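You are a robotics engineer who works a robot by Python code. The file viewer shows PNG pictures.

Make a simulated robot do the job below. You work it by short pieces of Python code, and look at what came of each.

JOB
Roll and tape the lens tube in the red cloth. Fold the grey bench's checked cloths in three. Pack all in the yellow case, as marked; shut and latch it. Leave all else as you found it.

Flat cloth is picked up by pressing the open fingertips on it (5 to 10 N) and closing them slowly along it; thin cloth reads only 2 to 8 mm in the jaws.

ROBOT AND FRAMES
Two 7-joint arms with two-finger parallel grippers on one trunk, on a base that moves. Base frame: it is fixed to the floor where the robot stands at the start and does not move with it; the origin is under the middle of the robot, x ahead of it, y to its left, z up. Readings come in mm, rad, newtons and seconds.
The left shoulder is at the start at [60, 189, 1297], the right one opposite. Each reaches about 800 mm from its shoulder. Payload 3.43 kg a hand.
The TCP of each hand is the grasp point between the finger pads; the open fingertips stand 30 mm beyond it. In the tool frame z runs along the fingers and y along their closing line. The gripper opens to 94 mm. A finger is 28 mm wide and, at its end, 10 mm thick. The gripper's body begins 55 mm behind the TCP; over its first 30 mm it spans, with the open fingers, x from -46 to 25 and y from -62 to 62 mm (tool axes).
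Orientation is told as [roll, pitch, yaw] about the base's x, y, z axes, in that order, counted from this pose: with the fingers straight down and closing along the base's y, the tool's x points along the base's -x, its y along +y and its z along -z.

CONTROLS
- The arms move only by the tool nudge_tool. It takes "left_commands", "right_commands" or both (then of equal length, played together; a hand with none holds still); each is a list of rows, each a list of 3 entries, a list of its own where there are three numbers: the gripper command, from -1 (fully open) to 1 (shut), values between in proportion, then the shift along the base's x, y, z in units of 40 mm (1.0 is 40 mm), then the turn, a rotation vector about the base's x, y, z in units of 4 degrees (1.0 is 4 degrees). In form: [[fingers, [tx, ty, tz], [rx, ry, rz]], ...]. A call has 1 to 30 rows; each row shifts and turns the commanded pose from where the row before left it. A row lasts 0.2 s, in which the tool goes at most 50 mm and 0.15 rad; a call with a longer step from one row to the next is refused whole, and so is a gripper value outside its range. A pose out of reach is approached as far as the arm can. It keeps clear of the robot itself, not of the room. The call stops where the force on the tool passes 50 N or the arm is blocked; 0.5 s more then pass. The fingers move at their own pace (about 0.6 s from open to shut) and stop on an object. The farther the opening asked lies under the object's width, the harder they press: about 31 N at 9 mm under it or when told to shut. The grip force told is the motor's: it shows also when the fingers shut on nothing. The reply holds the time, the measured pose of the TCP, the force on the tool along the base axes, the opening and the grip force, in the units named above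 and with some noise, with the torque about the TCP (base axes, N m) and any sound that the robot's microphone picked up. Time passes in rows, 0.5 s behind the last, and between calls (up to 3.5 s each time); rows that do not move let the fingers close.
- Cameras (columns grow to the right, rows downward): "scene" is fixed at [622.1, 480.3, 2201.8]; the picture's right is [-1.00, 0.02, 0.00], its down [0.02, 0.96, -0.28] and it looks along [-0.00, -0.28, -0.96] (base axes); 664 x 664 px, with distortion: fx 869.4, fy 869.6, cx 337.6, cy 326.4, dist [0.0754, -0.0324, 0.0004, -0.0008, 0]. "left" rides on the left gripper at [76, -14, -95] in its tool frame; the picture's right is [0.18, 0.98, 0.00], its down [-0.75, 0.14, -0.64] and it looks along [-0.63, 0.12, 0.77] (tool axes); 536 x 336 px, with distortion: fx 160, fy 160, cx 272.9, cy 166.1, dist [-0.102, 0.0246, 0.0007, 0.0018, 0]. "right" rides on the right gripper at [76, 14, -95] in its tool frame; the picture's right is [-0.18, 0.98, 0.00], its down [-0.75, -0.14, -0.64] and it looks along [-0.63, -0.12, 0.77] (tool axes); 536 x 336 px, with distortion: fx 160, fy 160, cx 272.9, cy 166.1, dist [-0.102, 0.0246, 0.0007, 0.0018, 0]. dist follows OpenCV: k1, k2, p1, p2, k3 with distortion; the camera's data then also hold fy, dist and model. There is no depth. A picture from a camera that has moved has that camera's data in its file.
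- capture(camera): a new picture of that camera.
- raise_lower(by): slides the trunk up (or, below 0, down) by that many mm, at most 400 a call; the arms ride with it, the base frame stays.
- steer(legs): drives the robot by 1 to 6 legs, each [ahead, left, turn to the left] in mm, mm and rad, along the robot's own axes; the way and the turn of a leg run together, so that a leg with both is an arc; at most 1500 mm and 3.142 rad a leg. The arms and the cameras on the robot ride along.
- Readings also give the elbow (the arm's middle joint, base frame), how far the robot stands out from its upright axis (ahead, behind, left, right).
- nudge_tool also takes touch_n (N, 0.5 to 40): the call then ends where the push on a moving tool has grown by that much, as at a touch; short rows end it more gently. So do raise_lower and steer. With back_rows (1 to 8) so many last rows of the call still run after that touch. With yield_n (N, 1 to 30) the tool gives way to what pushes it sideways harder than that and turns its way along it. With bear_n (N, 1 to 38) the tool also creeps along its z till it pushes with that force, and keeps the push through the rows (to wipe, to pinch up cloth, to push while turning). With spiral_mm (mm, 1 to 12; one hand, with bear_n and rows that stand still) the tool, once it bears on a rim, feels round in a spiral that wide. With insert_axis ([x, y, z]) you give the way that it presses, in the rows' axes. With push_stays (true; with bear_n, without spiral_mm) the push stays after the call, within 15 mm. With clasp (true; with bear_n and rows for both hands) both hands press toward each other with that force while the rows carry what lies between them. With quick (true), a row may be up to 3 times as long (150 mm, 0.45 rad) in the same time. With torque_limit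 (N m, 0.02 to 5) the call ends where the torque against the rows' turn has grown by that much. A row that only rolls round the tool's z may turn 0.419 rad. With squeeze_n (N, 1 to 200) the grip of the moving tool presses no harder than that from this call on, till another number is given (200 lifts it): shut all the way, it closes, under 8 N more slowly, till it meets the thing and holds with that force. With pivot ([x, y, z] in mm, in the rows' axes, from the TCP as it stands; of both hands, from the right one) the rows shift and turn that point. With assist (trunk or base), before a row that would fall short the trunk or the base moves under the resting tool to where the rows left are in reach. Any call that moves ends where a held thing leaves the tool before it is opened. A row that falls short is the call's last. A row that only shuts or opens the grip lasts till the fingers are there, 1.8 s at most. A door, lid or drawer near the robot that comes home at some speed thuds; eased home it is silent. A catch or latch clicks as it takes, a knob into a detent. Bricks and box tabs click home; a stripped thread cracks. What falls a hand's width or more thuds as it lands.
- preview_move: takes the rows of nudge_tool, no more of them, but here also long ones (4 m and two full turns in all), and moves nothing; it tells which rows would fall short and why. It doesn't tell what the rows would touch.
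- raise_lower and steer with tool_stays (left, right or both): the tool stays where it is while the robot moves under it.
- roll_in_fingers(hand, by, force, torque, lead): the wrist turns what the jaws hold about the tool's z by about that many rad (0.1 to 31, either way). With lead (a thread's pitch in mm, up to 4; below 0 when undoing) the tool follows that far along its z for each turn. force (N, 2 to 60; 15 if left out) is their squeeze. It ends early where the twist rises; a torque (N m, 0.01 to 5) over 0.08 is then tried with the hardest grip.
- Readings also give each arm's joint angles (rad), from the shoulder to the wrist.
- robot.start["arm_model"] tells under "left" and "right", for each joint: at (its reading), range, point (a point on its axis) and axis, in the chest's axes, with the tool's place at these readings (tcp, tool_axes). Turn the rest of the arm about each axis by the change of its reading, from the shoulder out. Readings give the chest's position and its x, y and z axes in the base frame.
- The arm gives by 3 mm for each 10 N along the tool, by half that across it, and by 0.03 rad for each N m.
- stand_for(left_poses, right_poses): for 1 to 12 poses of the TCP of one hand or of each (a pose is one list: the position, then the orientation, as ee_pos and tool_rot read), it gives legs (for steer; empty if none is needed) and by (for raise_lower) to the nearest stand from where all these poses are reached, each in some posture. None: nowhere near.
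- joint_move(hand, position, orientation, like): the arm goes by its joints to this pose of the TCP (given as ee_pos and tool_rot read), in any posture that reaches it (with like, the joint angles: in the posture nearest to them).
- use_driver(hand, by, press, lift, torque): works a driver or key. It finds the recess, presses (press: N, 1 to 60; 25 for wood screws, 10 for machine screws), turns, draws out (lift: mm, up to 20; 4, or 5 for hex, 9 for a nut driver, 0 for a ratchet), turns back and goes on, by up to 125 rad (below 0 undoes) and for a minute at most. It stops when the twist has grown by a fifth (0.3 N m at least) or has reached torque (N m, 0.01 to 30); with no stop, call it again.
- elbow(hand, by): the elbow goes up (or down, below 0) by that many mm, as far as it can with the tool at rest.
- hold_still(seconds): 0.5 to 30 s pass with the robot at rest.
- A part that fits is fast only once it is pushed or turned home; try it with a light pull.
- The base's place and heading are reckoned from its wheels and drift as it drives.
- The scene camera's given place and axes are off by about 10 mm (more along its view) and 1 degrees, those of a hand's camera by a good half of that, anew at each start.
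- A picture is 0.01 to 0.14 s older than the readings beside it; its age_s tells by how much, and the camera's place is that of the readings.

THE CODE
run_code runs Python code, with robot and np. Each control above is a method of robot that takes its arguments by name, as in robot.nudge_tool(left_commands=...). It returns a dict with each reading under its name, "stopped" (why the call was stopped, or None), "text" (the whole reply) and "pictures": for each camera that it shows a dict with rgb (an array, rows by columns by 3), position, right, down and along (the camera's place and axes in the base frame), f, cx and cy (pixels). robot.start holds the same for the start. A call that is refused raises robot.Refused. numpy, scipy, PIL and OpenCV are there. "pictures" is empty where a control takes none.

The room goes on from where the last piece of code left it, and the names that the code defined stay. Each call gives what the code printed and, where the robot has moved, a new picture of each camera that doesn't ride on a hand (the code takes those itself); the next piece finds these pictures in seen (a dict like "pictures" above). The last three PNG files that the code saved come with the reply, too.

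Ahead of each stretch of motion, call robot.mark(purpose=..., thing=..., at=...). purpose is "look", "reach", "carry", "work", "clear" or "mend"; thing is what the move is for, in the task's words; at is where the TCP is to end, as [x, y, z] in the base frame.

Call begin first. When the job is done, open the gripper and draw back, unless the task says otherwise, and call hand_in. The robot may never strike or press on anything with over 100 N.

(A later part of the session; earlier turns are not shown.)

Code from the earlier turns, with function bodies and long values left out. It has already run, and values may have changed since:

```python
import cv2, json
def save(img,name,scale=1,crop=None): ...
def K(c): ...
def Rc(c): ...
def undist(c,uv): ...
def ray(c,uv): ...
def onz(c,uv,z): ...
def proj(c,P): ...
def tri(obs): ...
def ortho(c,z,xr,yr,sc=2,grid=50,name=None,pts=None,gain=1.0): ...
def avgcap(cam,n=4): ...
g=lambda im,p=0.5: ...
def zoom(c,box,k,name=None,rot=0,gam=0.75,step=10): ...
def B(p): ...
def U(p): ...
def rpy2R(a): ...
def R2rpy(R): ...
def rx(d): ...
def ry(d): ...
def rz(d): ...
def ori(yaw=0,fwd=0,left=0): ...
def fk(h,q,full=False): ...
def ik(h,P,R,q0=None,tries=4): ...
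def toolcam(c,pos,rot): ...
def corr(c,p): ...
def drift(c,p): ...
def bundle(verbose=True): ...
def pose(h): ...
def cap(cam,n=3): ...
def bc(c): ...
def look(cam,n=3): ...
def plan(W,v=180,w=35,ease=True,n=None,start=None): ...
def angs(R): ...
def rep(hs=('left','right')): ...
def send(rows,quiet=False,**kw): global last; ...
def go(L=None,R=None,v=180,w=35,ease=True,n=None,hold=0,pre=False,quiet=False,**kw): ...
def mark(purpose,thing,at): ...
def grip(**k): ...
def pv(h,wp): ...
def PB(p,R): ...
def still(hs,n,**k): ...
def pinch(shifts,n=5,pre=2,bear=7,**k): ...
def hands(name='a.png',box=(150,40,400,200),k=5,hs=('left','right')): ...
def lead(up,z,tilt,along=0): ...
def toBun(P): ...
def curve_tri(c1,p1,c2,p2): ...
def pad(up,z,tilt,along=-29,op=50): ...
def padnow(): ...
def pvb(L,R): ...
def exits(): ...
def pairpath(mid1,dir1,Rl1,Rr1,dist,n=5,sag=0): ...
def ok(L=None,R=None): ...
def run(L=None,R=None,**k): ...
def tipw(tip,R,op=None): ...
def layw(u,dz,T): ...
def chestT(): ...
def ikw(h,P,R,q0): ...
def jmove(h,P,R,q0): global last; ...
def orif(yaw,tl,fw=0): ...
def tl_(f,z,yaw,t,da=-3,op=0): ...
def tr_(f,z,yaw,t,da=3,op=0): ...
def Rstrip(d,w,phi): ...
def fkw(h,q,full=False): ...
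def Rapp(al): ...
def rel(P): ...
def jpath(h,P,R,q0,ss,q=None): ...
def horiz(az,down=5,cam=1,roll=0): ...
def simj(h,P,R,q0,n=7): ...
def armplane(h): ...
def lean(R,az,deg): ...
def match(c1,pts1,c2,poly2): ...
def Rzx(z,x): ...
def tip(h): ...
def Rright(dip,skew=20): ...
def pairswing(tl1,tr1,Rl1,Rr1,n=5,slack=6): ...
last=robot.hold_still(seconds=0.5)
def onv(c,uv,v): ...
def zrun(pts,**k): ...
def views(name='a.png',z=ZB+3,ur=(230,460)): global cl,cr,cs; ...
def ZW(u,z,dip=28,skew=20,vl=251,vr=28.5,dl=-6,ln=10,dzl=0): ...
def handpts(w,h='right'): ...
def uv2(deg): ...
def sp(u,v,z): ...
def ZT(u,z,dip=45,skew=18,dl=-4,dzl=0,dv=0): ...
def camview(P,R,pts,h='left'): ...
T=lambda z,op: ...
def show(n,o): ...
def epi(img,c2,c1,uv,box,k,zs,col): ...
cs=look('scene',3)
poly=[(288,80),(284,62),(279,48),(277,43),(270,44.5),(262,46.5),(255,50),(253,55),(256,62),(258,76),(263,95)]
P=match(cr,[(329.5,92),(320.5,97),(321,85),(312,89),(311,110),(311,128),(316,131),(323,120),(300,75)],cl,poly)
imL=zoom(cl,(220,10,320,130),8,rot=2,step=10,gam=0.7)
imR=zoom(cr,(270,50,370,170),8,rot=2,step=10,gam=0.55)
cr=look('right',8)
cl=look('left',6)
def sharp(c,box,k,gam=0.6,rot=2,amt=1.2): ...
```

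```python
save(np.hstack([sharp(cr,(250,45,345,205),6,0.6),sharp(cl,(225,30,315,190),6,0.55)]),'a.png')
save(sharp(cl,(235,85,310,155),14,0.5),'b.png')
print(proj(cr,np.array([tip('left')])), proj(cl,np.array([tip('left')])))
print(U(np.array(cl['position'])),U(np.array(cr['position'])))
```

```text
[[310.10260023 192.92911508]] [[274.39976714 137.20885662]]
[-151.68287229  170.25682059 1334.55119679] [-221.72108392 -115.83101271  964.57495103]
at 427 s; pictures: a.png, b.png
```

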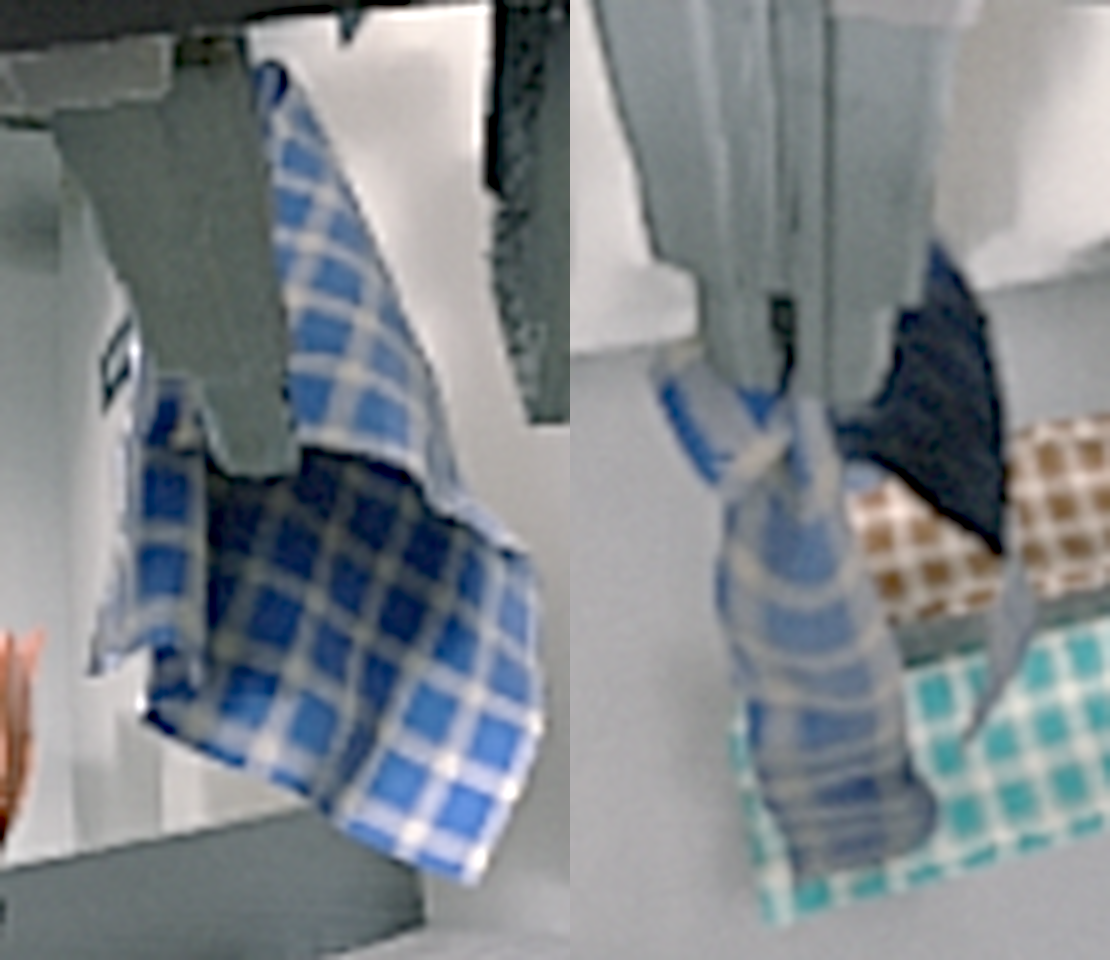

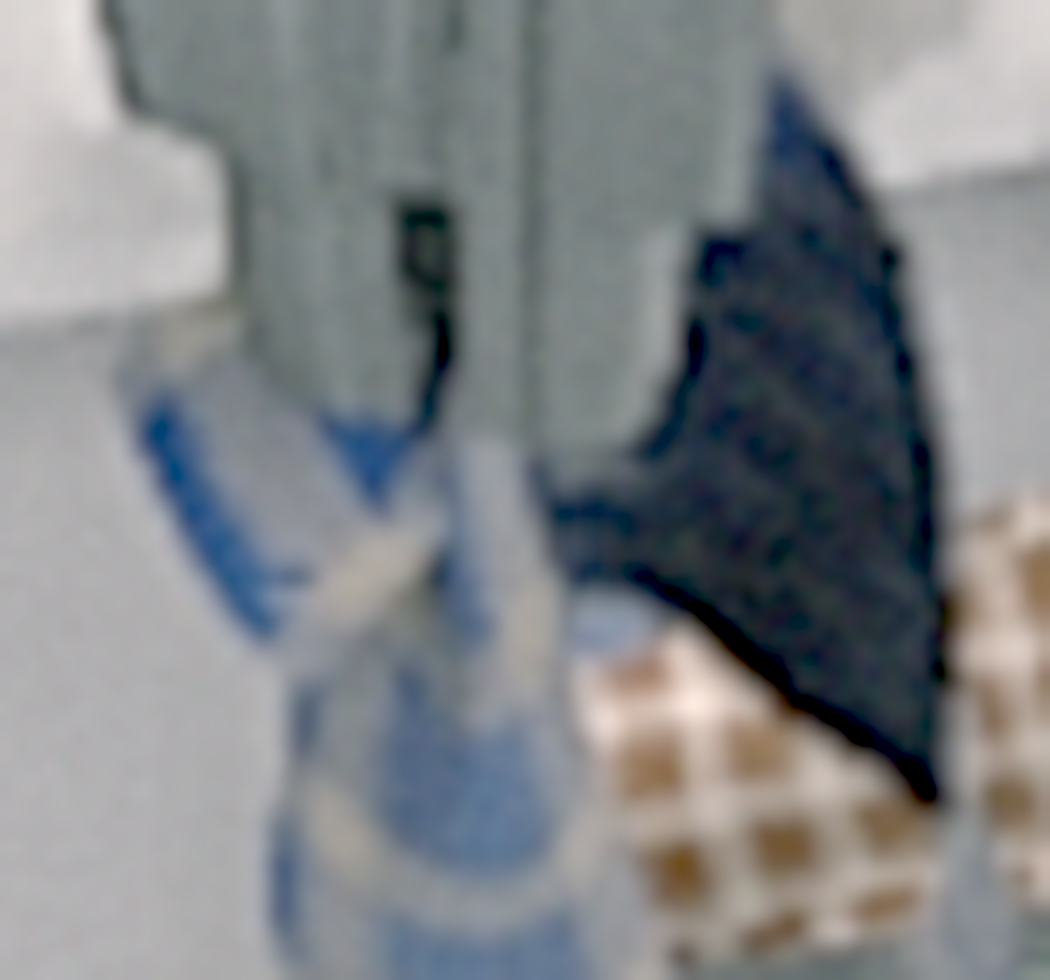

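```python
print(onz(cl,(277,43),1000),onz(cl,(254,52),998),onz(cl,(262,46.5),999))
Rl=ori(90)
Rr=Rzx([0.53,0.83,-0.15],[0.05,-0.21,-0.97])
Bp=np.array([250,212,1000.])
Pr=Bp-Rr@[10,0,82]
print(Pr, handpts((Pr,Rr)))
Lw=[((228,254.3,1246),ori(35,1.5),0),((228,254.3,1246),Rl,0)]
p0,R0=pose('right')
Rw=[((p0*0.7+Pr*0.3),Rr,36),(Pr,Rr,38)]
print(ok(Lw,Rw)); print(last['left_joint angles'],last['right_joint angles'])
```

```text
[ 178.38605864  269.55853212 1000.        ] [184.77652434 227.06854036 998.        ] [179.00244097 242.95077921 999.        ]
[ 205.85618838  145.77034148 1022.11235465] (array([125., 126., 996.]), array([147.,  58., 960.]))
PREVIEW: 18 left hand would fall short: row 2, 3, 4, 5, 6, 7, 8, 9, 10, 11, 12 (row 2: joint 6 at its end (1 is at the shoulder); short by 0.0 mm and 0.087 rad; another posture of the arm reaches the last pose; with assist the robot looks for a place from which the rows are in reach)
False
[-0.173, 0.272, 0.187, 1.81, -0.007, 0.817, -0.187] [0.258, 0.84, 1.14, 1.309, -1.33, -1.428, -0.145]
at 427 s; pictures: scene
```

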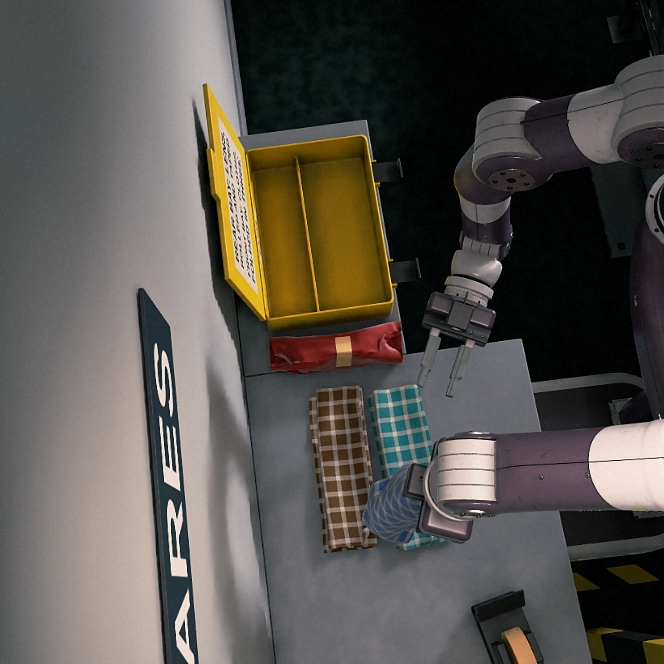

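```python
for ln in (3,6,10):
    Lw=[((228,254.3,1246),lean(ori(35),0,ln),0),((228,254.3,1246),lean(ori(90),0,ln),0)]
    print(ln,ok(Lw,Rw))
print(pose('left')[1].round(2)); print(lean(ori(-21.6),0,3).round(2))
```

```text
3 True
6 True
10 True
[[-0.08 -0.65  0.76]
 [-0.12  0.76  0.64]
 [-0.99 -0.04 -0.14]]
[[-0.08 -0.65  0.76]
 [-0.11  0.76  0.64]
 [-0.99 -0.03 -0.14]]
at 427 s; pictures: scene
```

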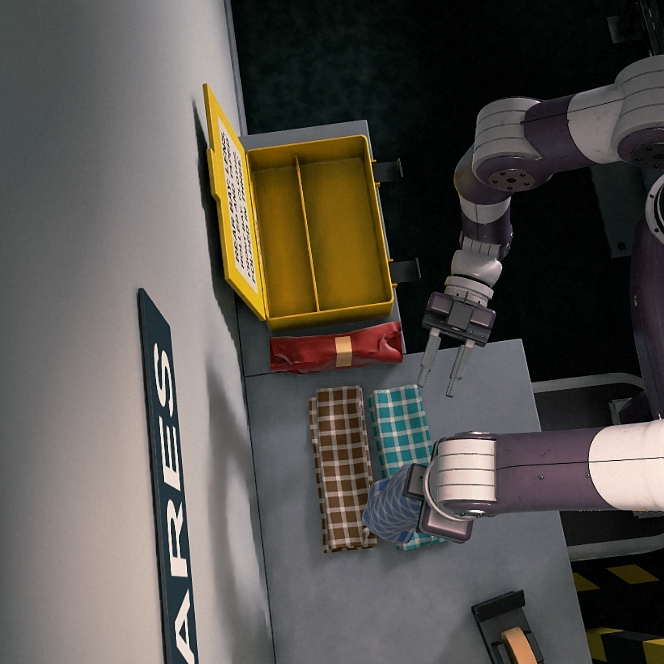

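```python
R0=np.diag([-1.,1,-1])
print(pose('left')[1].round(2)); print(pose('right')[1].round(2)); rep()
p0=pose('right')[0]
Lw=[((228,254.3,1246),ori(35,3),0),((228,254.3,1246),ori(90,3),0)]
Rw=[((p0*0.7+Pr*0.3),Rr,36),(Pr,Rr,38)]
print(ok(Lw,Rw))
```

```text
[[-0.93  0.37  0.05]
 [ 0.37  0.93 -0.01]
 [-0.05  0.01 -1.  ]]
[[-0.08 -0.88  0.46]
 [-0.16  0.47  0.87]
 [-0.98  0.   -0.18]]
left p [ 228.   254.3 1245.9] yaw/fwd/left [-21.6   3.1  -0.4] F [1.  0.5 0.4] open 2.0 grip 30.5
right p [ 174.8   59.3 1020.5] yaw/fwd/left [84.5 27.4 78.5] F [-0.3 -0.3  0.9] open 32.2 grip 0.0
t 423.7 stopped: None [] [('left_mean force', [0.99, 0.62, 0.33]), ('right_mean force', [-0.33, -0.39, 0.96]), ("left joints allow a turn about the tool's z of", [2.793, -3.142])]
True
at 427 s; pictures: scene
```

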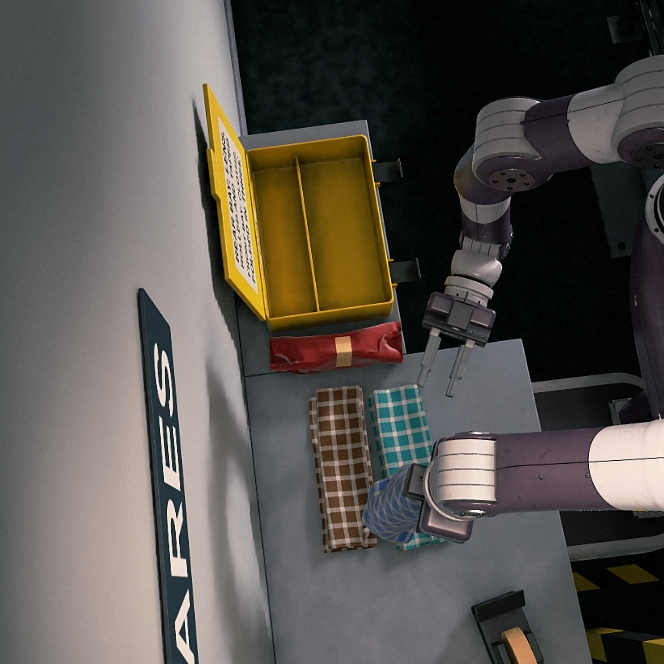

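```python
Bp=np.array([253,211,1000.]); Pr=Bp-Rr@[10,0,80]
Lw=[((228,254.3,1246),ori(42,3),0),((228,254.3,1246),ori(105,3),0)]
Rw=[((p0*0.7+Pr*0.3),Rr,36),(Pr,Rr,38)]
mark('reach','blue checked cloth',Pr)
run(L=Lw,R=Rw,w=38)
print(last['left_joint angles'],last['right_joint angles'])
```

```text
left p [ 228.   254.6 1245.5] yaw/fwd/left [104.7   3.   -0.3] F [1.1 0.2 0.1] open 2.0 grip 30.9
right p [ 209.9  147.8 1021.7] yaw/fwd/left [93.5 32.4 79.7] F [-0.3 -0.4  1.5] open 38.3 grip 0.0
t 431.6 stopped: None [] [("right joints allow a turn about the tool's z of", [3.316, -2.793]), ("left joints allow a turn about the tool's z of", [4.887, -0.873])]
[-0.173, 0.26, 0.213, 1.796, -0.007, 0.819, 2.018] [-0.129, 0.855, 1.145, 1.243, -0.871, -1.485, -0.237]
at 432 s; pictures: scene
```

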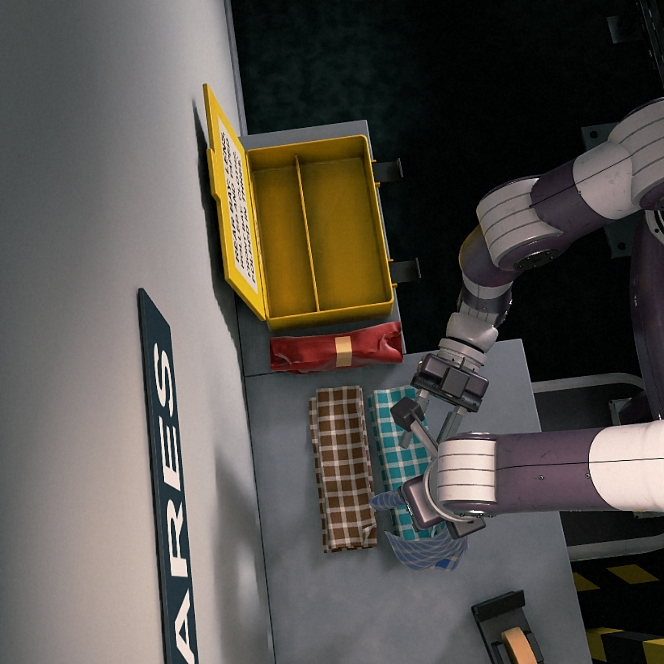

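```python
cr=look('right',6); cl=look('left',6)
save(np.hstack([zoom(cl,(220,10,330,150),7,rot=2,step=10,gam=0.7),zoom(cr,(220,60,330,200),7,rot=2,step=10,gam=0.7)]),'a.png')
save(np.hstack([zoom(cl,(100,0,440,336),2,rot=2,step=50,gam=0.7),zoom(cr,(100,0,440,336),2,rot=2,step=50,gam=0.7)]),'b.png')
print(proj(cr,np.array([Bp])),proj(cl,np.array([Bp])))
```

```text
[[275.41700976 111.51793778]] [[278.26541737  57.60275076]]
at 434 s; pictures: a.png, b.png
```

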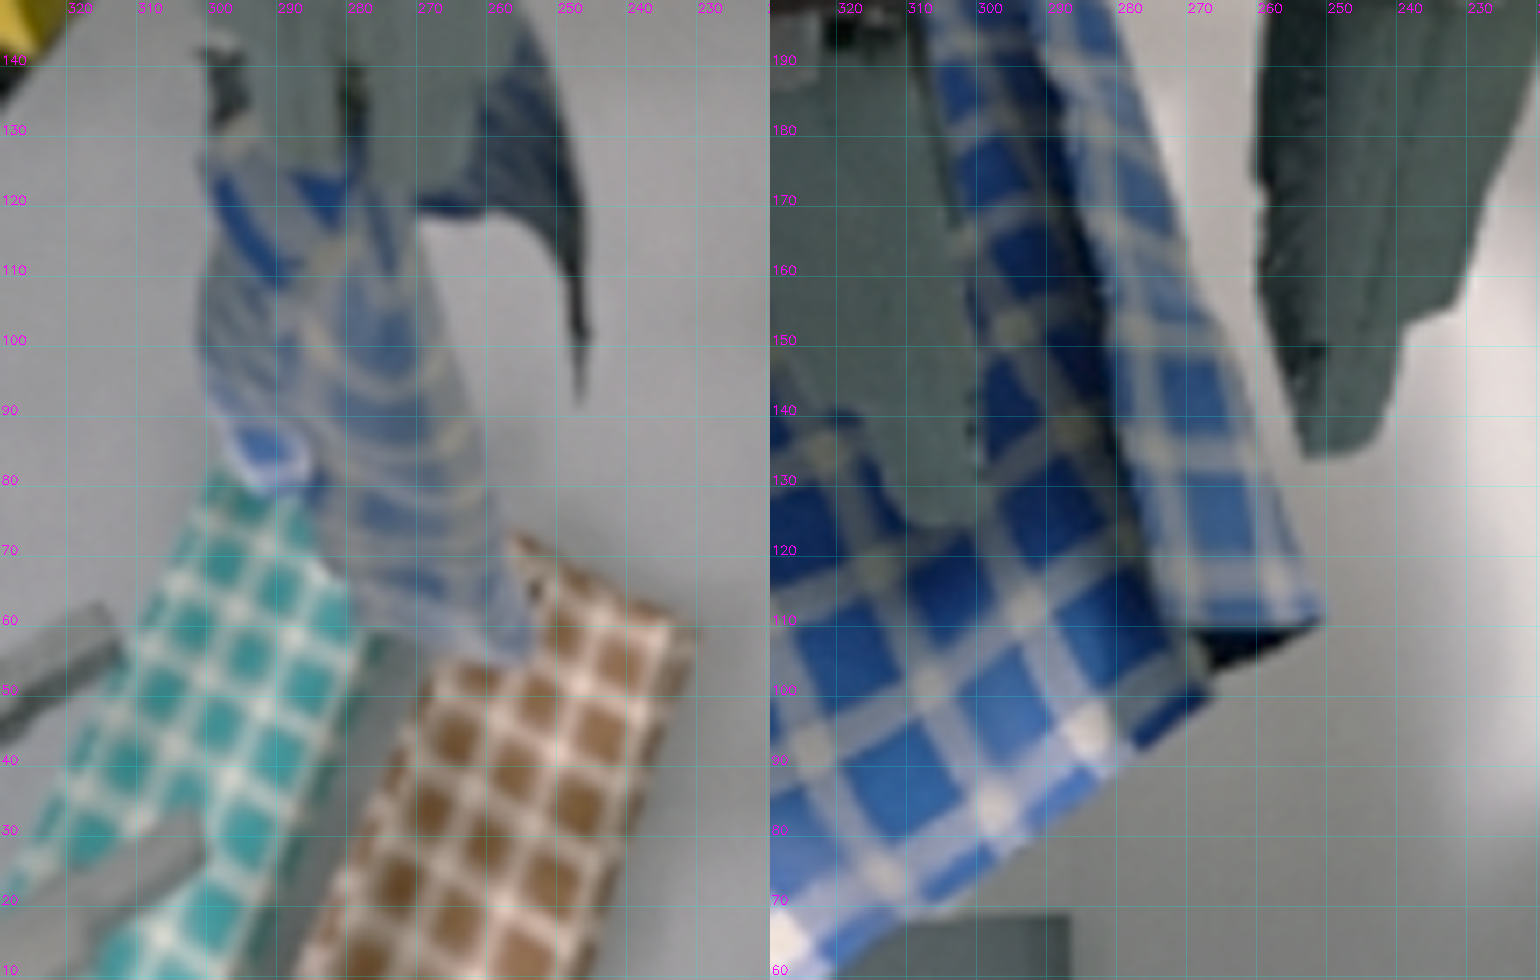

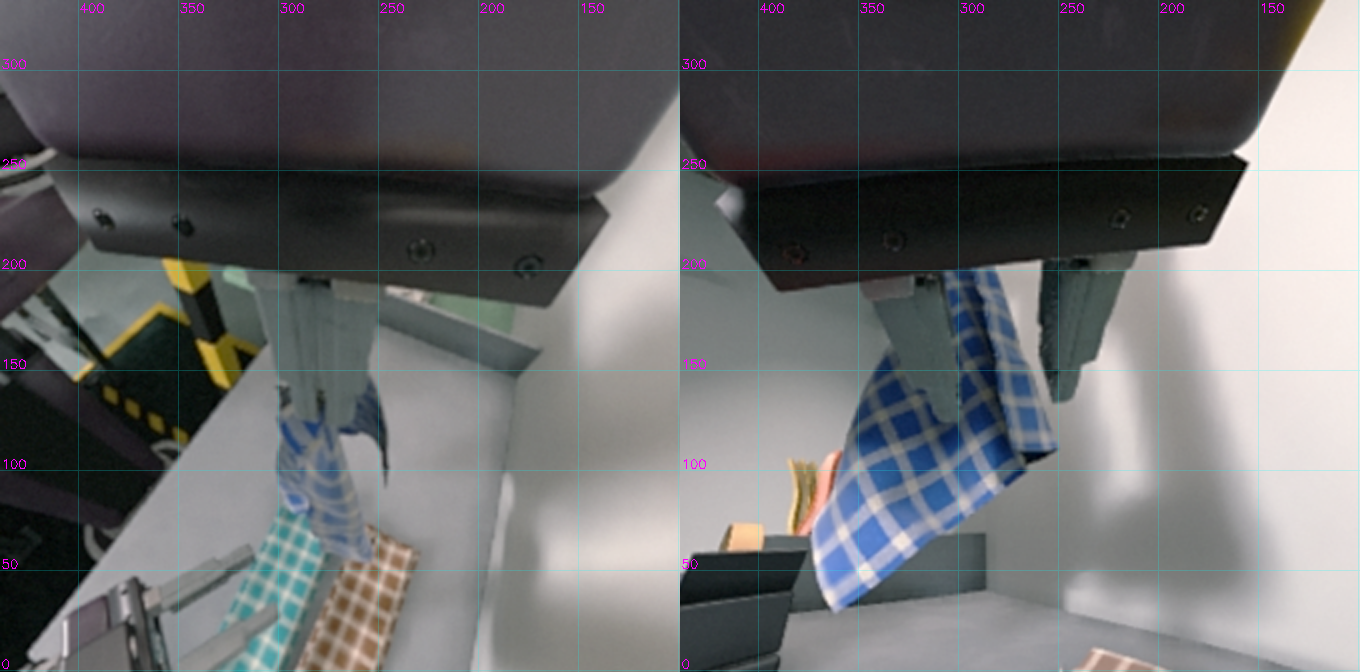

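```python
cr=look('right',6); cl=look('left',6)
save(np.hstack([zoom(cl,(240,35,310,105),11,rot=2,step=10,gam=0.8),zoom(cr,(235,80,305,150),11,rot=2,step=10,gam=0.8)]),'a.png')
P_,R_=pose('right')
for a,b in [((280,61),(272.5,110)),((254,55),(250.5,111))]:
    X,e=tri([(cl,a),(cr,b)]); print(X,e,((X-P_)@R_).round(1),np.linalg.norm(X-tip('left')))
```

```text
[251.6 211.9 998.6] [4.8, 4.8] [11.2  1.4 79.1] 222.16974102841237
[ 296.3  223.9 1005.7] [3.1, 3.1] [  4.  -31.2 112. ] 222.28977570034252
at 434 s; pictures: a.png
```

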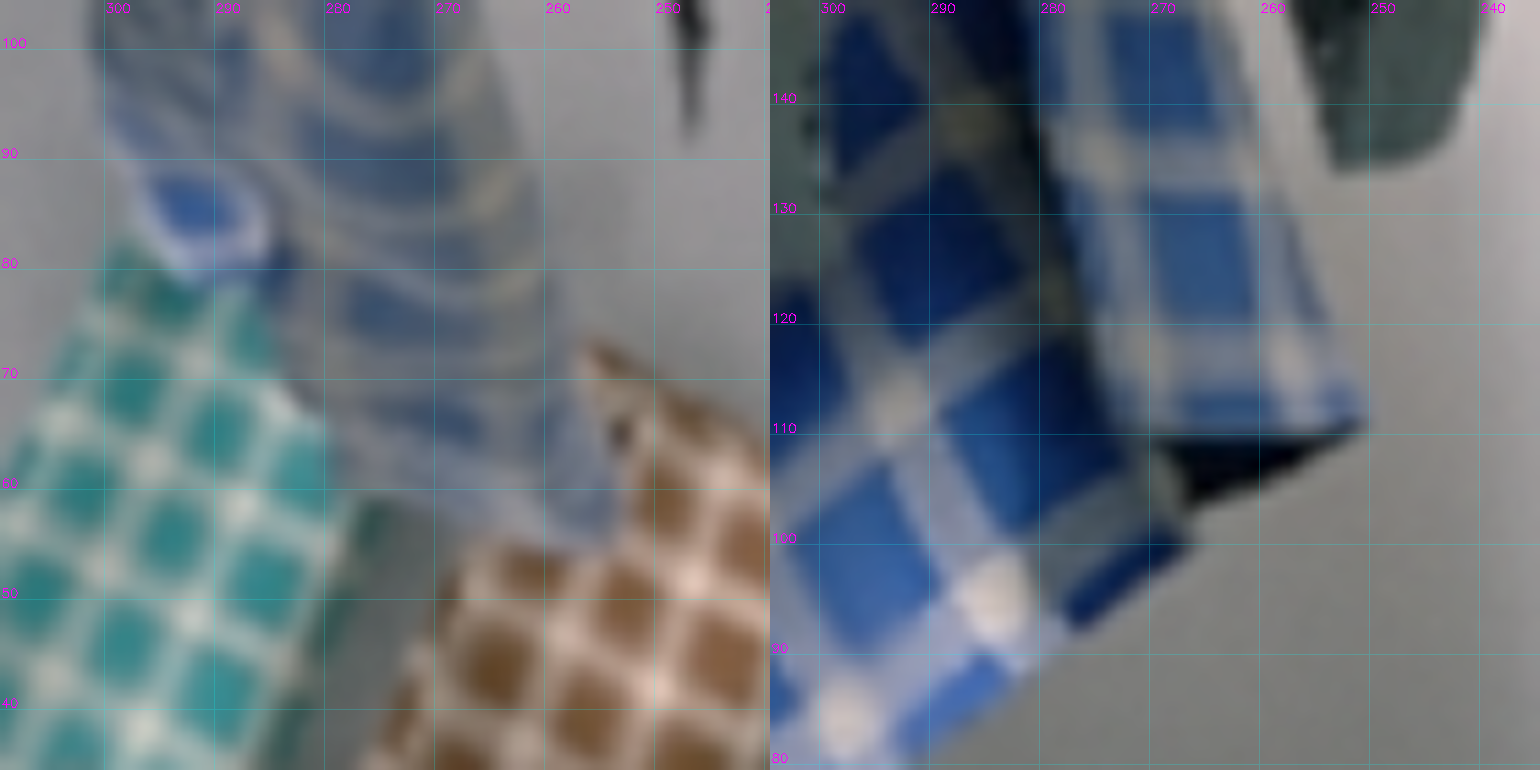

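```python
def rayb(c,uv):
    o=U(np.array(c['position'])); 
    return o
P_,R_=pose('right')
def raypt(c,uv,zt,P_,R_):
    a=onz(c,uv,1000.); b=onz(c,uv,1100.)
    ta=(a-P_)@R_; tb=(b-P_)@R_
    s=(zt-ta[2])/(tb[2]-ta[2]); return a+(b-a)*s
for zt in (70,75,80,85,90):
    X=raypt(cr,(272.5,110),zt,P_,R_); e=tip('left')+[7,10,0]-X; e/=np.linalg.norm(e)
    s1=raypt(cr,(270,116.5),zt+2,P_,R_)
    out=[proj(cr,np.array([s1+e*23.2*k]))[0].round(1) for k in (1,2,3)]
    print(zt,X.round(1),((X-P_)@R_).round(1),out)
save(zoom(cr,(240,95,310,200),9,rot=2,step=10,gam=0.8),'a.png')
```

```text
70 [250.3 201.3 996.4] [15.5 -2.6 70. ] [array([274.6, 134.8]), array([278.6, 150.4]), array([282. , 163.9])]
75 [253.2 205.7 997.4] [13.7 -2.9 75. ] [array([274.5, 134.5]), array([278.5, 150. ]), array([281.9, 163.5])]
80 [256.1 210.  998.5] [11.9 -3.3 80. ] [array([274.5, 134.2]), array([278.3, 149.6]), array([281.7, 163.1])]
85 [259.  214.3 999.5] [10.1 -3.7 85. ] [array([274.4, 133.9]), array([278.2, 149.2]), array([281.6, 162.7])]
90 [ 261.9  218.7 1000.6] [ 8.4 -4.1 90. ] [array([274.3, 133.6]), array([278.1, 148.8]), array([281.5, 162.3])]
at 434 s; pictures: a.png
```

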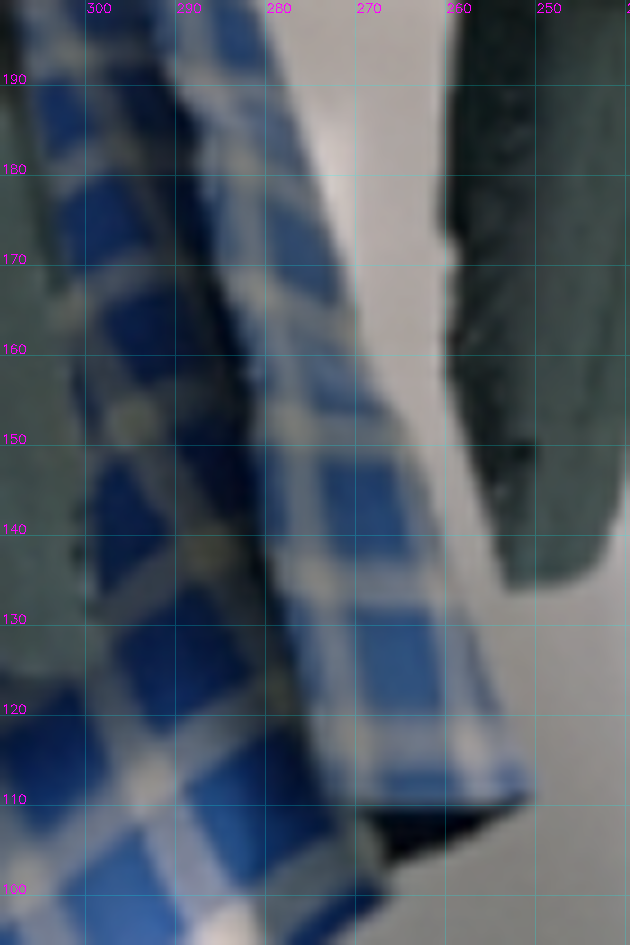

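```python
box=(270,5,350,85); k=12
im=zoom(cl,box,k,rot=2,step=10,gam=0.9)
for sy in (1,-1):
    pts=np.array([P_+R_@[x,sy*y,z] for x,y,z in [(-10,19,0),(-10,19,30),(-10,29,30),(-10,29,0)]]+[P_+R_@[10,sy*19,30],P_+R_@[10,sy*29,30]])
    w=proj(cl,pts)
    for q in w:
        X=int(im.shape[1]-1-(q[0]-box[0]+0.5)*k); Y=int(im.shape[0]-1-(q[1]-box[1]+0.5)*k); cv2.circle(im,(X,Y),4,(255,0,0),-1)
    print(w.round(1))
save(im,'a.png')
print(onz(cl,(280,61),998))
```

```text
[[325.7  45.9]
 [308.4  56. ]
 [310.8  61.5]
 [327.8  51.9]
 [307.7  52.7]
 [310.   58. ]]
[[316.6  20.6]
 [298.2  32.9]
 [295.2  26.2]
 [314.   13.2]
 [298.   30.6]
 [295.2  24.2]]
[247.55017697 214.65340769 998.        ]
at 434 s; pictures: a.png
```

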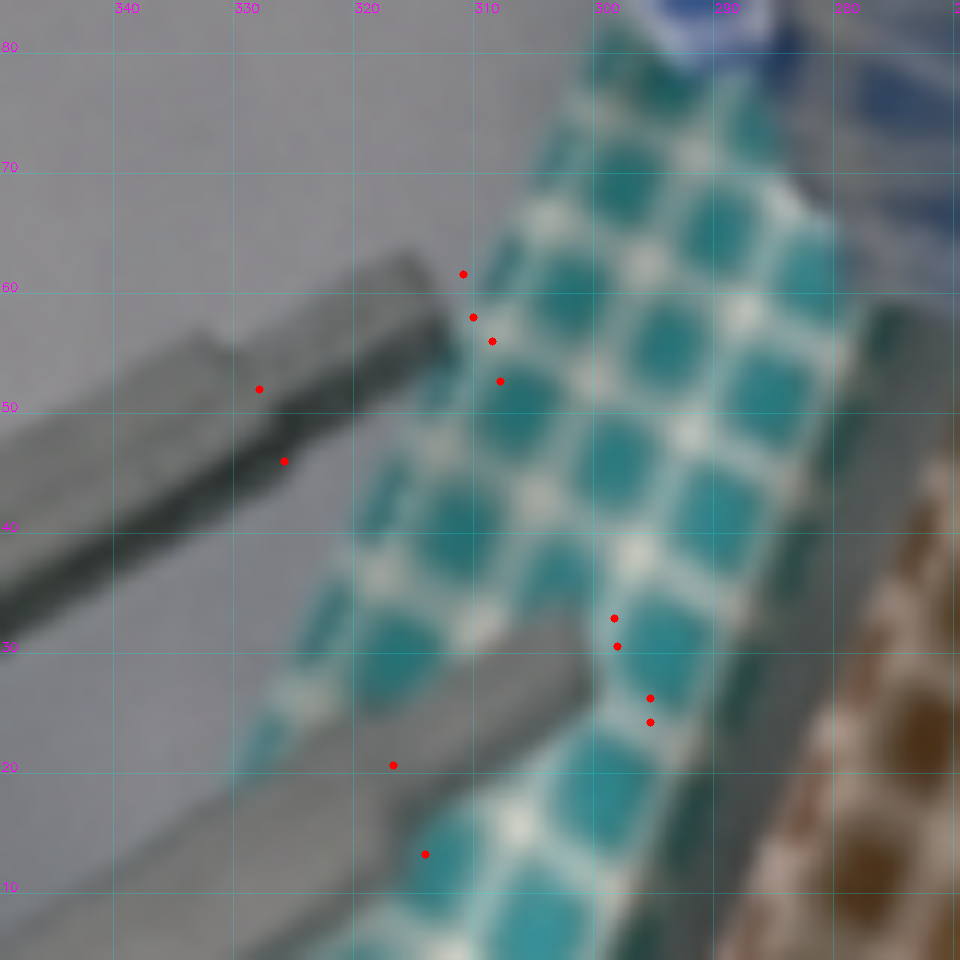

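```python
X,e=tri([(cl,(275.7,59.3)),(cr,(272.5,110))]); print(X,e,((X-P_)@R_).round(1))
X2,e=tri([(cl,(249.7,53.3)),(cr,(250.5,111))]); print(X2,e,((X2-P_)@R_).round(1))
Rg=Rzx([0.70,0.70,-0.10],[0.07,-0.2,-0.975])
Pg=X-Rg@[7,6,5]
Pm=X-Rg@[8,4,45]
print(Pg,Pm,handpts((Pg,Rg)),((X2-Pg)@Rg).round(1))
print(ok(None,[(Pm,Rg,42),(Pg,Rg,42)]))
```

```text
[257.3 214.7 999.5] [1.6, 1.6] [10.  -2.1 84.4]
[ 302.1  226.4 1006.9] [0.4, 0.4] [  2.6 -35.  117. ]
[ 257.56933759  208.53513466 1007.9806776 ] [ 227.94744785  181.9600191  1012.59661531] (array([177., 207., 977.]), array([186., 136., 941.])) [  0.3 -19.1  44. ]
True
at 434 s; pictures: scene
```

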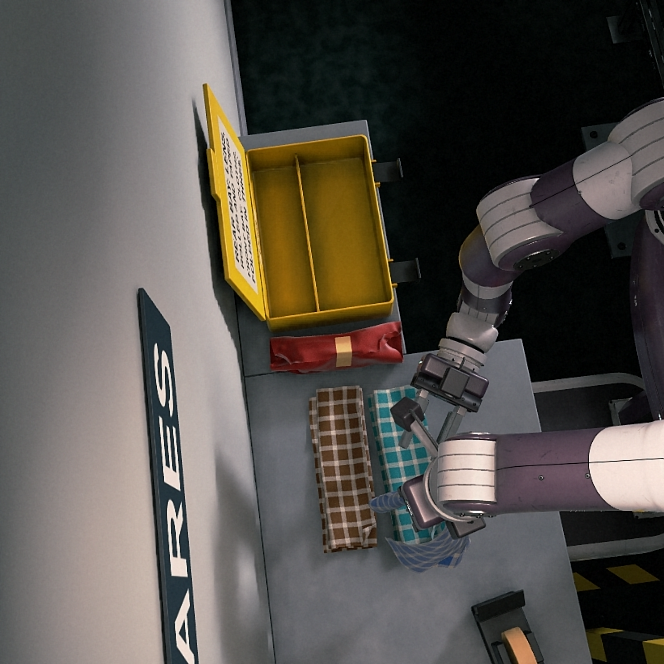

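```python
save(zoom(cr,(255,55,345,165),9,rot=2,step=10,gam=0.7),'a.png')
def pnp(c,uvs,grid):
    x,y=undist(c,np.array(uvs,float)); ip=np.stack([x,y],1).astype(np.float64)
    op=np.c_[np.array(grid,float)*23.2,np.zeros(len(grid))]
    n,rv,tv,er=cv2.solvePnPGeneric(op,ip.reshape(-1,1,2),np.eye(3),None,flags=cv2.SOLVEPNP_IPPE)
    res=[]
    for r,t,e in zip(rv,tv,er):
        Pc=op@cv2.Rodrigues(r)[0].T+t.ravel(); res.append((Pc@Rc(c)+np.array(c['position']),float(e[0])*160))
    return res
for Pw,e in pnp(cr,[(283.5,95),(298,83.5),(313,73.5),(292.5,113),(307.5,102),(322,91)],[(0,0),(1,0),(2,0),(0,1),(1,1),(2,1)]):
    print(round(e,2)); print(Pw.round()); print(((Pw-Pg)@Rg).round())
```

```text
0.36
[[ 252.  224.  984.]
 [ 242.  242.  973.]
 [ 232.  260.  962.]
 [ 242.  231. 1004.]
 [ 232.  249.  993.]
 [ 222.  267.  982.]]
[[19. 19. 10.]
 [26. 41. 16.]
 [32. 62. 23.]
 [-2. 27.  5.]
 [ 4. 48. 12.]
 [11. 70. 19.]]
0.92
[[ 264.  248.  988.]
 [ 245.  245.  974.]
 [ 226.  242.  961.]
 [ 250.  247. 1007.]
 [ 231.  244.  993.]
 [ 213.  242.  980.]]
[[12. 26. 34.]
 [24. 40. 20.]
 [37. 54.  6.]
 [-7. 32. 22.]
 [ 5. 46.  8.]
 [17. 60. -6.]]
at 434 s; pictures: a.png
```

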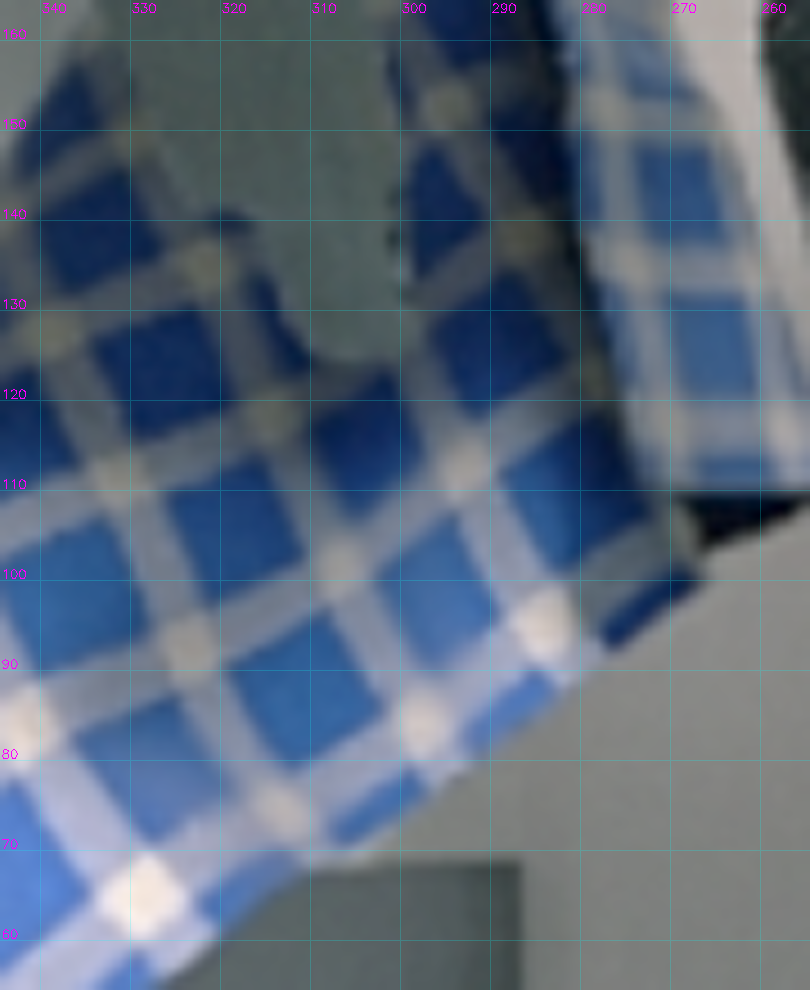

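```python
az=np.radians(30)
Rg=Rzx([np.cos(az),np.sin(az),-0.06],[0.05,-0.19,-0.975])
Pg=X-Rg@[7,5,5]; Pm=X-Rg@[8,4,44]
print(Pg,Pm,handpts((Pg,Rg)),((X2-Pg)@Rg).round(1))
if ok(None,[(Pm,Rg,30),(Pg,Rg,30)]):
    mark('reach','blue checked cloth',Pg)
    run(R=[(Pm,Rg,30)],v=90,w=30)
    print(last['right_joint angles'])
    cr=look('right',6); cl=look('left',6)
    save(np.hstack([zoom(cl,(240,25,330,115),9,rot=2,step=10,gam=0.8),zoom(cr,(230,85,320,175),9,rot=2,step=10,gam=0.8)]),'a.png')
    print(proj(cr,np.array([X])))
```

```text
[ 255.17064844  209.34336273 1007.61001228] [ 220.9111963   190.9172573  1010.73548462] (array([178., 229., 975.]), array([169., 159., 936.])) [-0.5 -9.  49.1]
right p [ 220.4  190.5 1010.1] yaw/fwd/left [95.4 59.9 83.4] F [ 0.  -0.8  1.2] open 31.3 grip 0.1
t 435.4 stopped: None [] [("right joints allow a turn about the tool's z of", [3.142, -2.793])]
[-0.63, 0.967, 1.166, 1.147, 0.094, -1.651, -0.182]
[[280.58667634 126.89431308]]
at 435 s; pictures: scene, a.png
```

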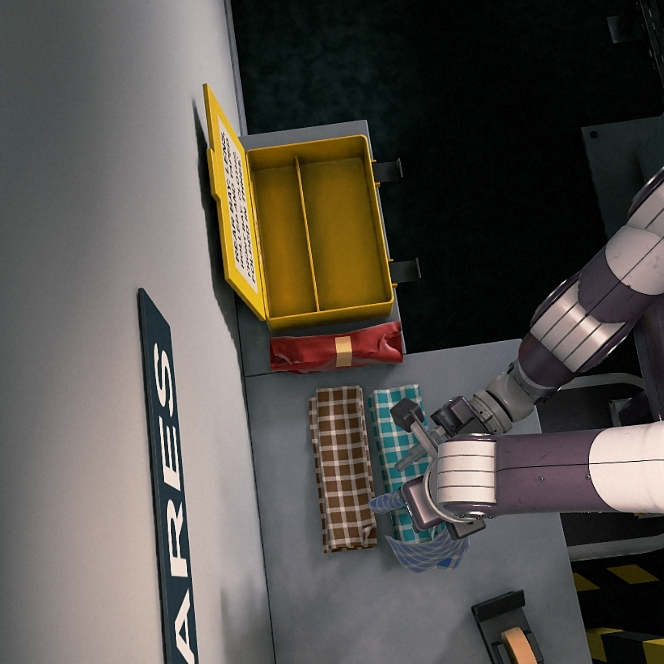

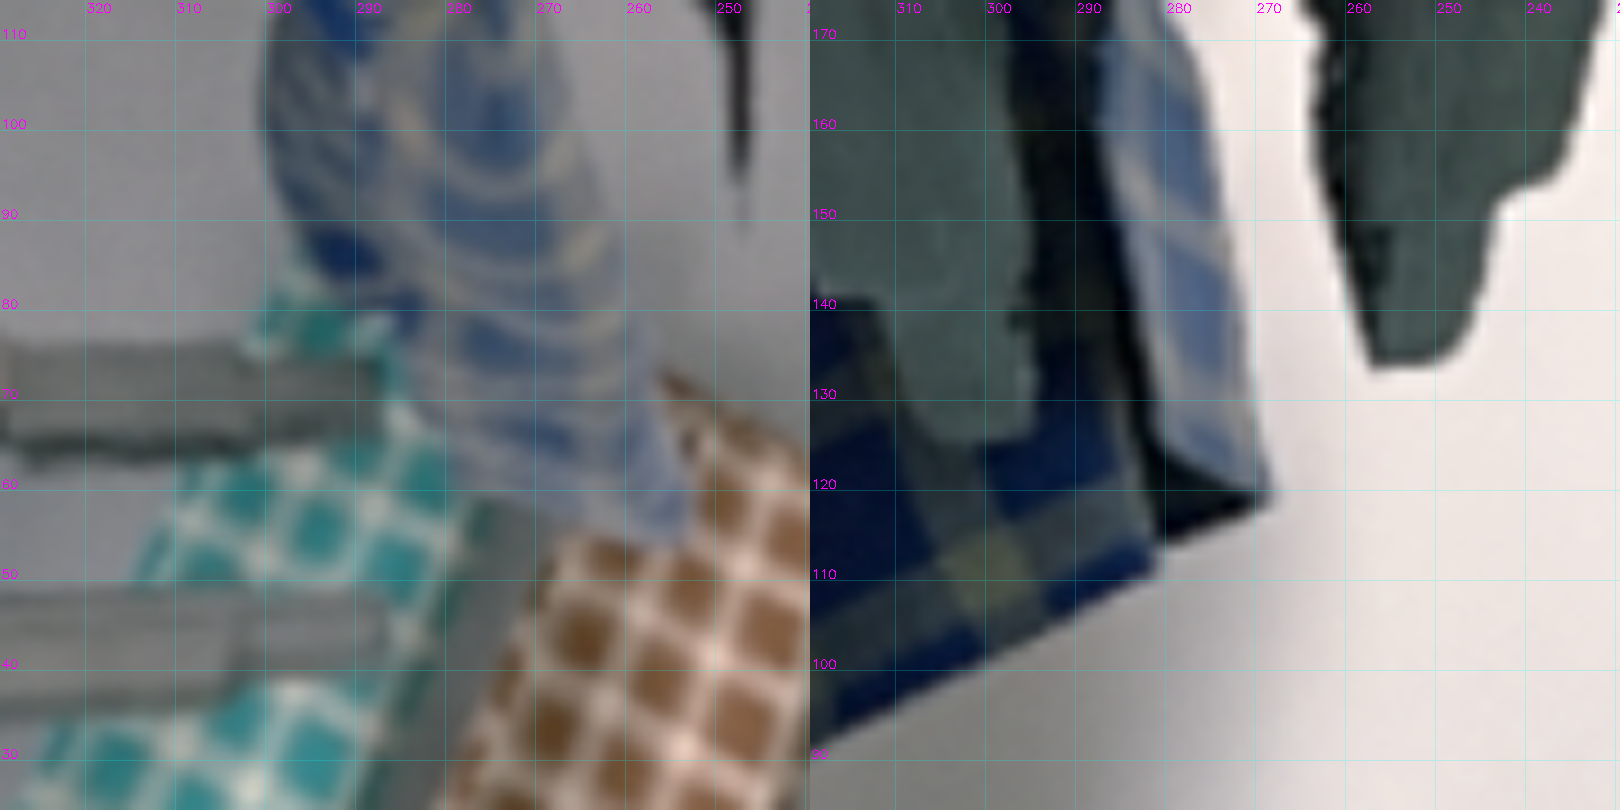

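```python
P_,R_=pose('right')
for s in np.linspace(0,1,5):
    Q=np.array([252,224,984.])*(1-s)+np.array([264,248,988.])*s
    print(s,proj(cr,np.array([Q])).round(1),((Q-P_)@R_).round(1))
for zt in (38,44,50,56):
    Q=raypt(cr,(281,125),zt,P_,R_); print(zt,Q.round(1),((Q-P_)@R_).round(1))
for zt in (60,70,80,90):
    Q=raypt(cr,(283,118),zt,P_,R_); print('stripe5',zt,Q.round(1),((Q-P_)@R_).round(1))
```

```text
0.0 [[293.6 110.5]] [20.5 17.5 45.6]
0.25 [[297.  109.9]] [18.5 20.9 51.1]
0.5 [[300.1 109.3]] [16.5 24.3 56.6]
0.75 [[303.  108.7]] [14.5 27.6 62.1]
1.0 [[305.7 108.2]] [12.5 31.  67.7]
38 [251.4 211.2 994.9] [12.3  4.9 38. ]
44 [256.5 214.6 997.4] [ 9.5  4.7 44. ]
50 [261.7 217.9 999.8] [ 6.7  4.5 50. ]
56 [ 266.9  221.3 1002.2] [ 3.9  4.3 56. ]
stripe5 60 [269.1 224.7 996.3] [ 9.1  7.2 60. ]
stripe5 70 [277.7 230.3 999.9] [ 4.9  7.  70. ]
stripe5 80 [ 286.2  236.  1003.5] [ 0.7  6.8 80. ]
stripe5 90 [ 294.8  241.7 1007.1] [-3.5  6.6 90. ]
at 435 s; pictures: none, as the robot has not moved
```

```python
Pg=P_+R_@[2.5,1.0,41]
run(R=[(Pg,R_,22)],v=55)
cr=look('right',3); cl=look('left',3)
save(np.hstack([zoom(cl,(240,25,330,115),9,rot=2,step=10,gam=0.8),zoom(cr,(230,105,320,195),9,rot=2,step=10,gam=0.7)]),'a.png')
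P_,R_=pose('right'); print(proj(cr,np.array([P_+R_@[7,3,5]])))
```

```text
right p [ 255.5  211.8 1005.2] yaw/fwd/left [95.3 60.  83.3] F [-0.5 -0.7  1.1] open 21.2 grip 0.0
t 437.2 stopped: None [] [("right joints allow a turn about the tool's z of", [3.142, -2.793])]
[[280.70103669 151.8815794 ]]
at 438 s; pictures: scene, a.png
```

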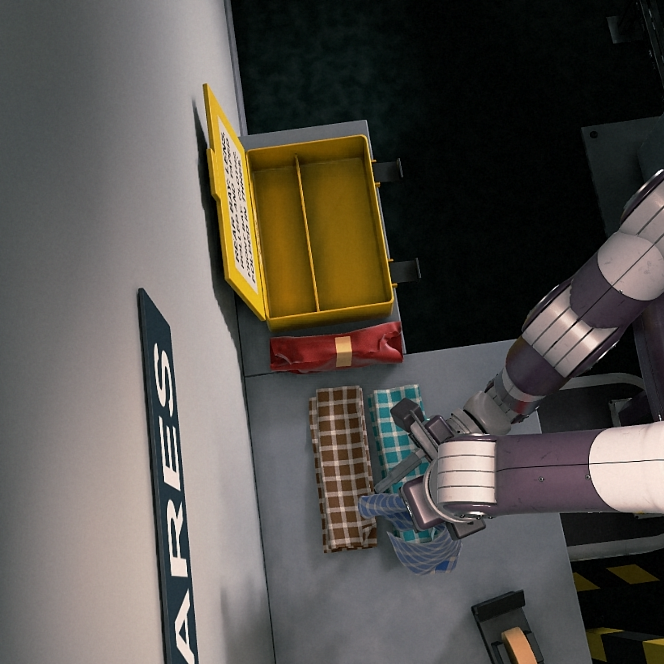

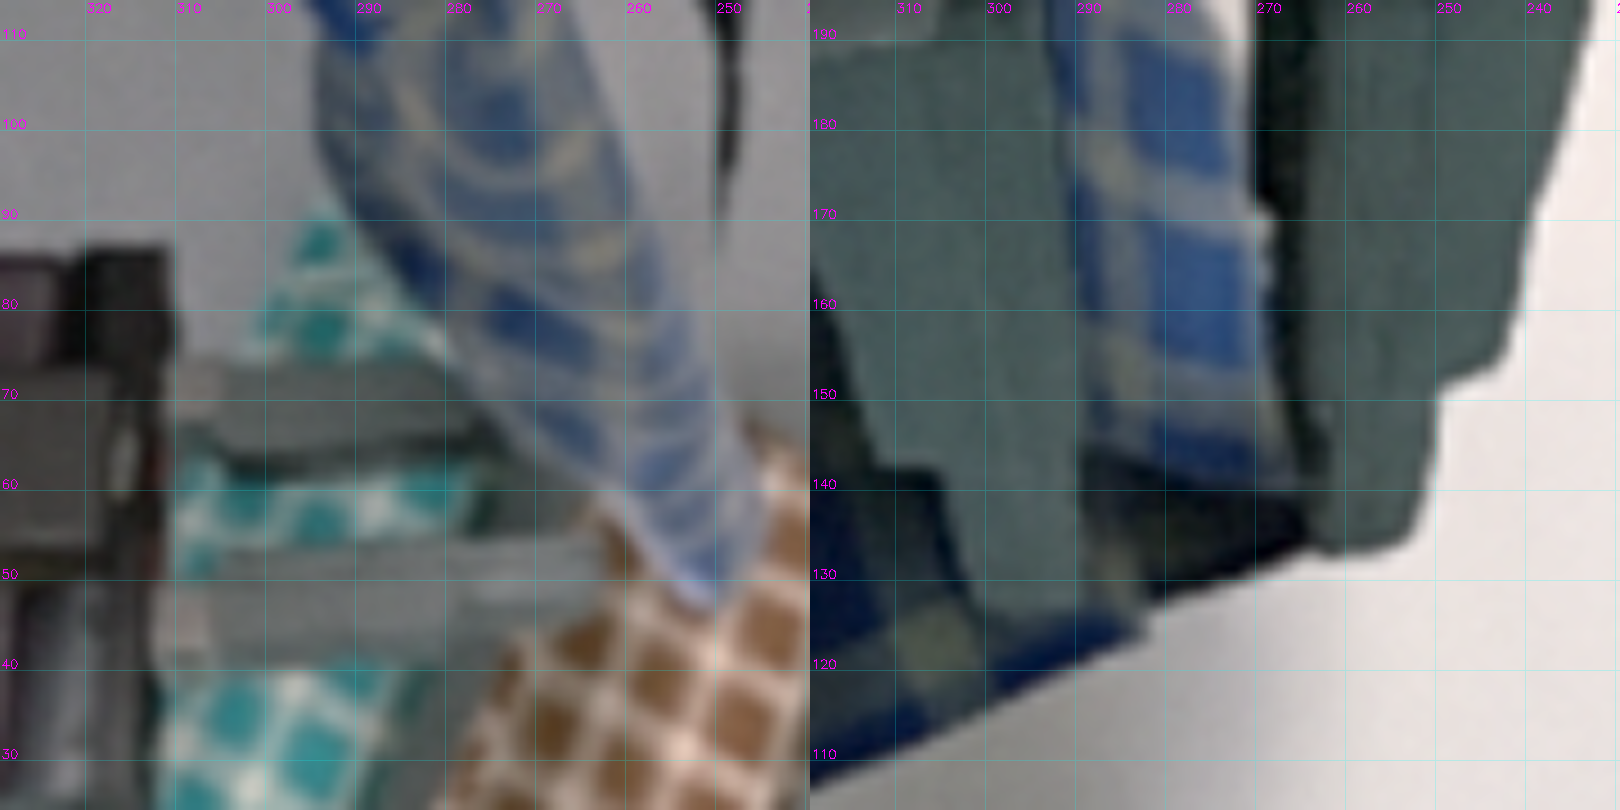

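```python
cr=look('right',6); cl=look('left',6); cs=look('scene',4)
save(np.hstack([sharp(cl,(240,35,310,115),11,0.8),sharp(cr,(245,110,315,190),11,0.55)]),'a.png')
save(zoom(cs,(340,440,480,590),7,step=10,gam=0.8),'b.png')
print(proj(cr,np.array([P_+R_@[x,10.5,z] for x,z in [(10,30),(0,30),(-10,30),(7,15),(7,5),(-10,0),(10,0)]])).round(1))
print(proj(cl,np.array([P_+R_@[x,10.5,z] for x,z in [(10,30),(0,30),(-10,30),(7,15),(7,5),(-10,0),(10,0)]])).round(1)+[4.3,1.7])
```

```text
[[288.1 130.8]
 [289.5 140.9]
 [290.8 150.3]
 [289.9 143.2]
 [290.9 150.4]
 [293.8 172.3]
 [291.1 150.9]]
[[266.4  64.6]
 [265.6  66.3]
 [264.8  68. ]
 [274.   64.5]
 [279.3  64.2]
 [281.3  66.9]
 [282.1  63.6]]
at 438 s; pictures: a.png, b.png
```

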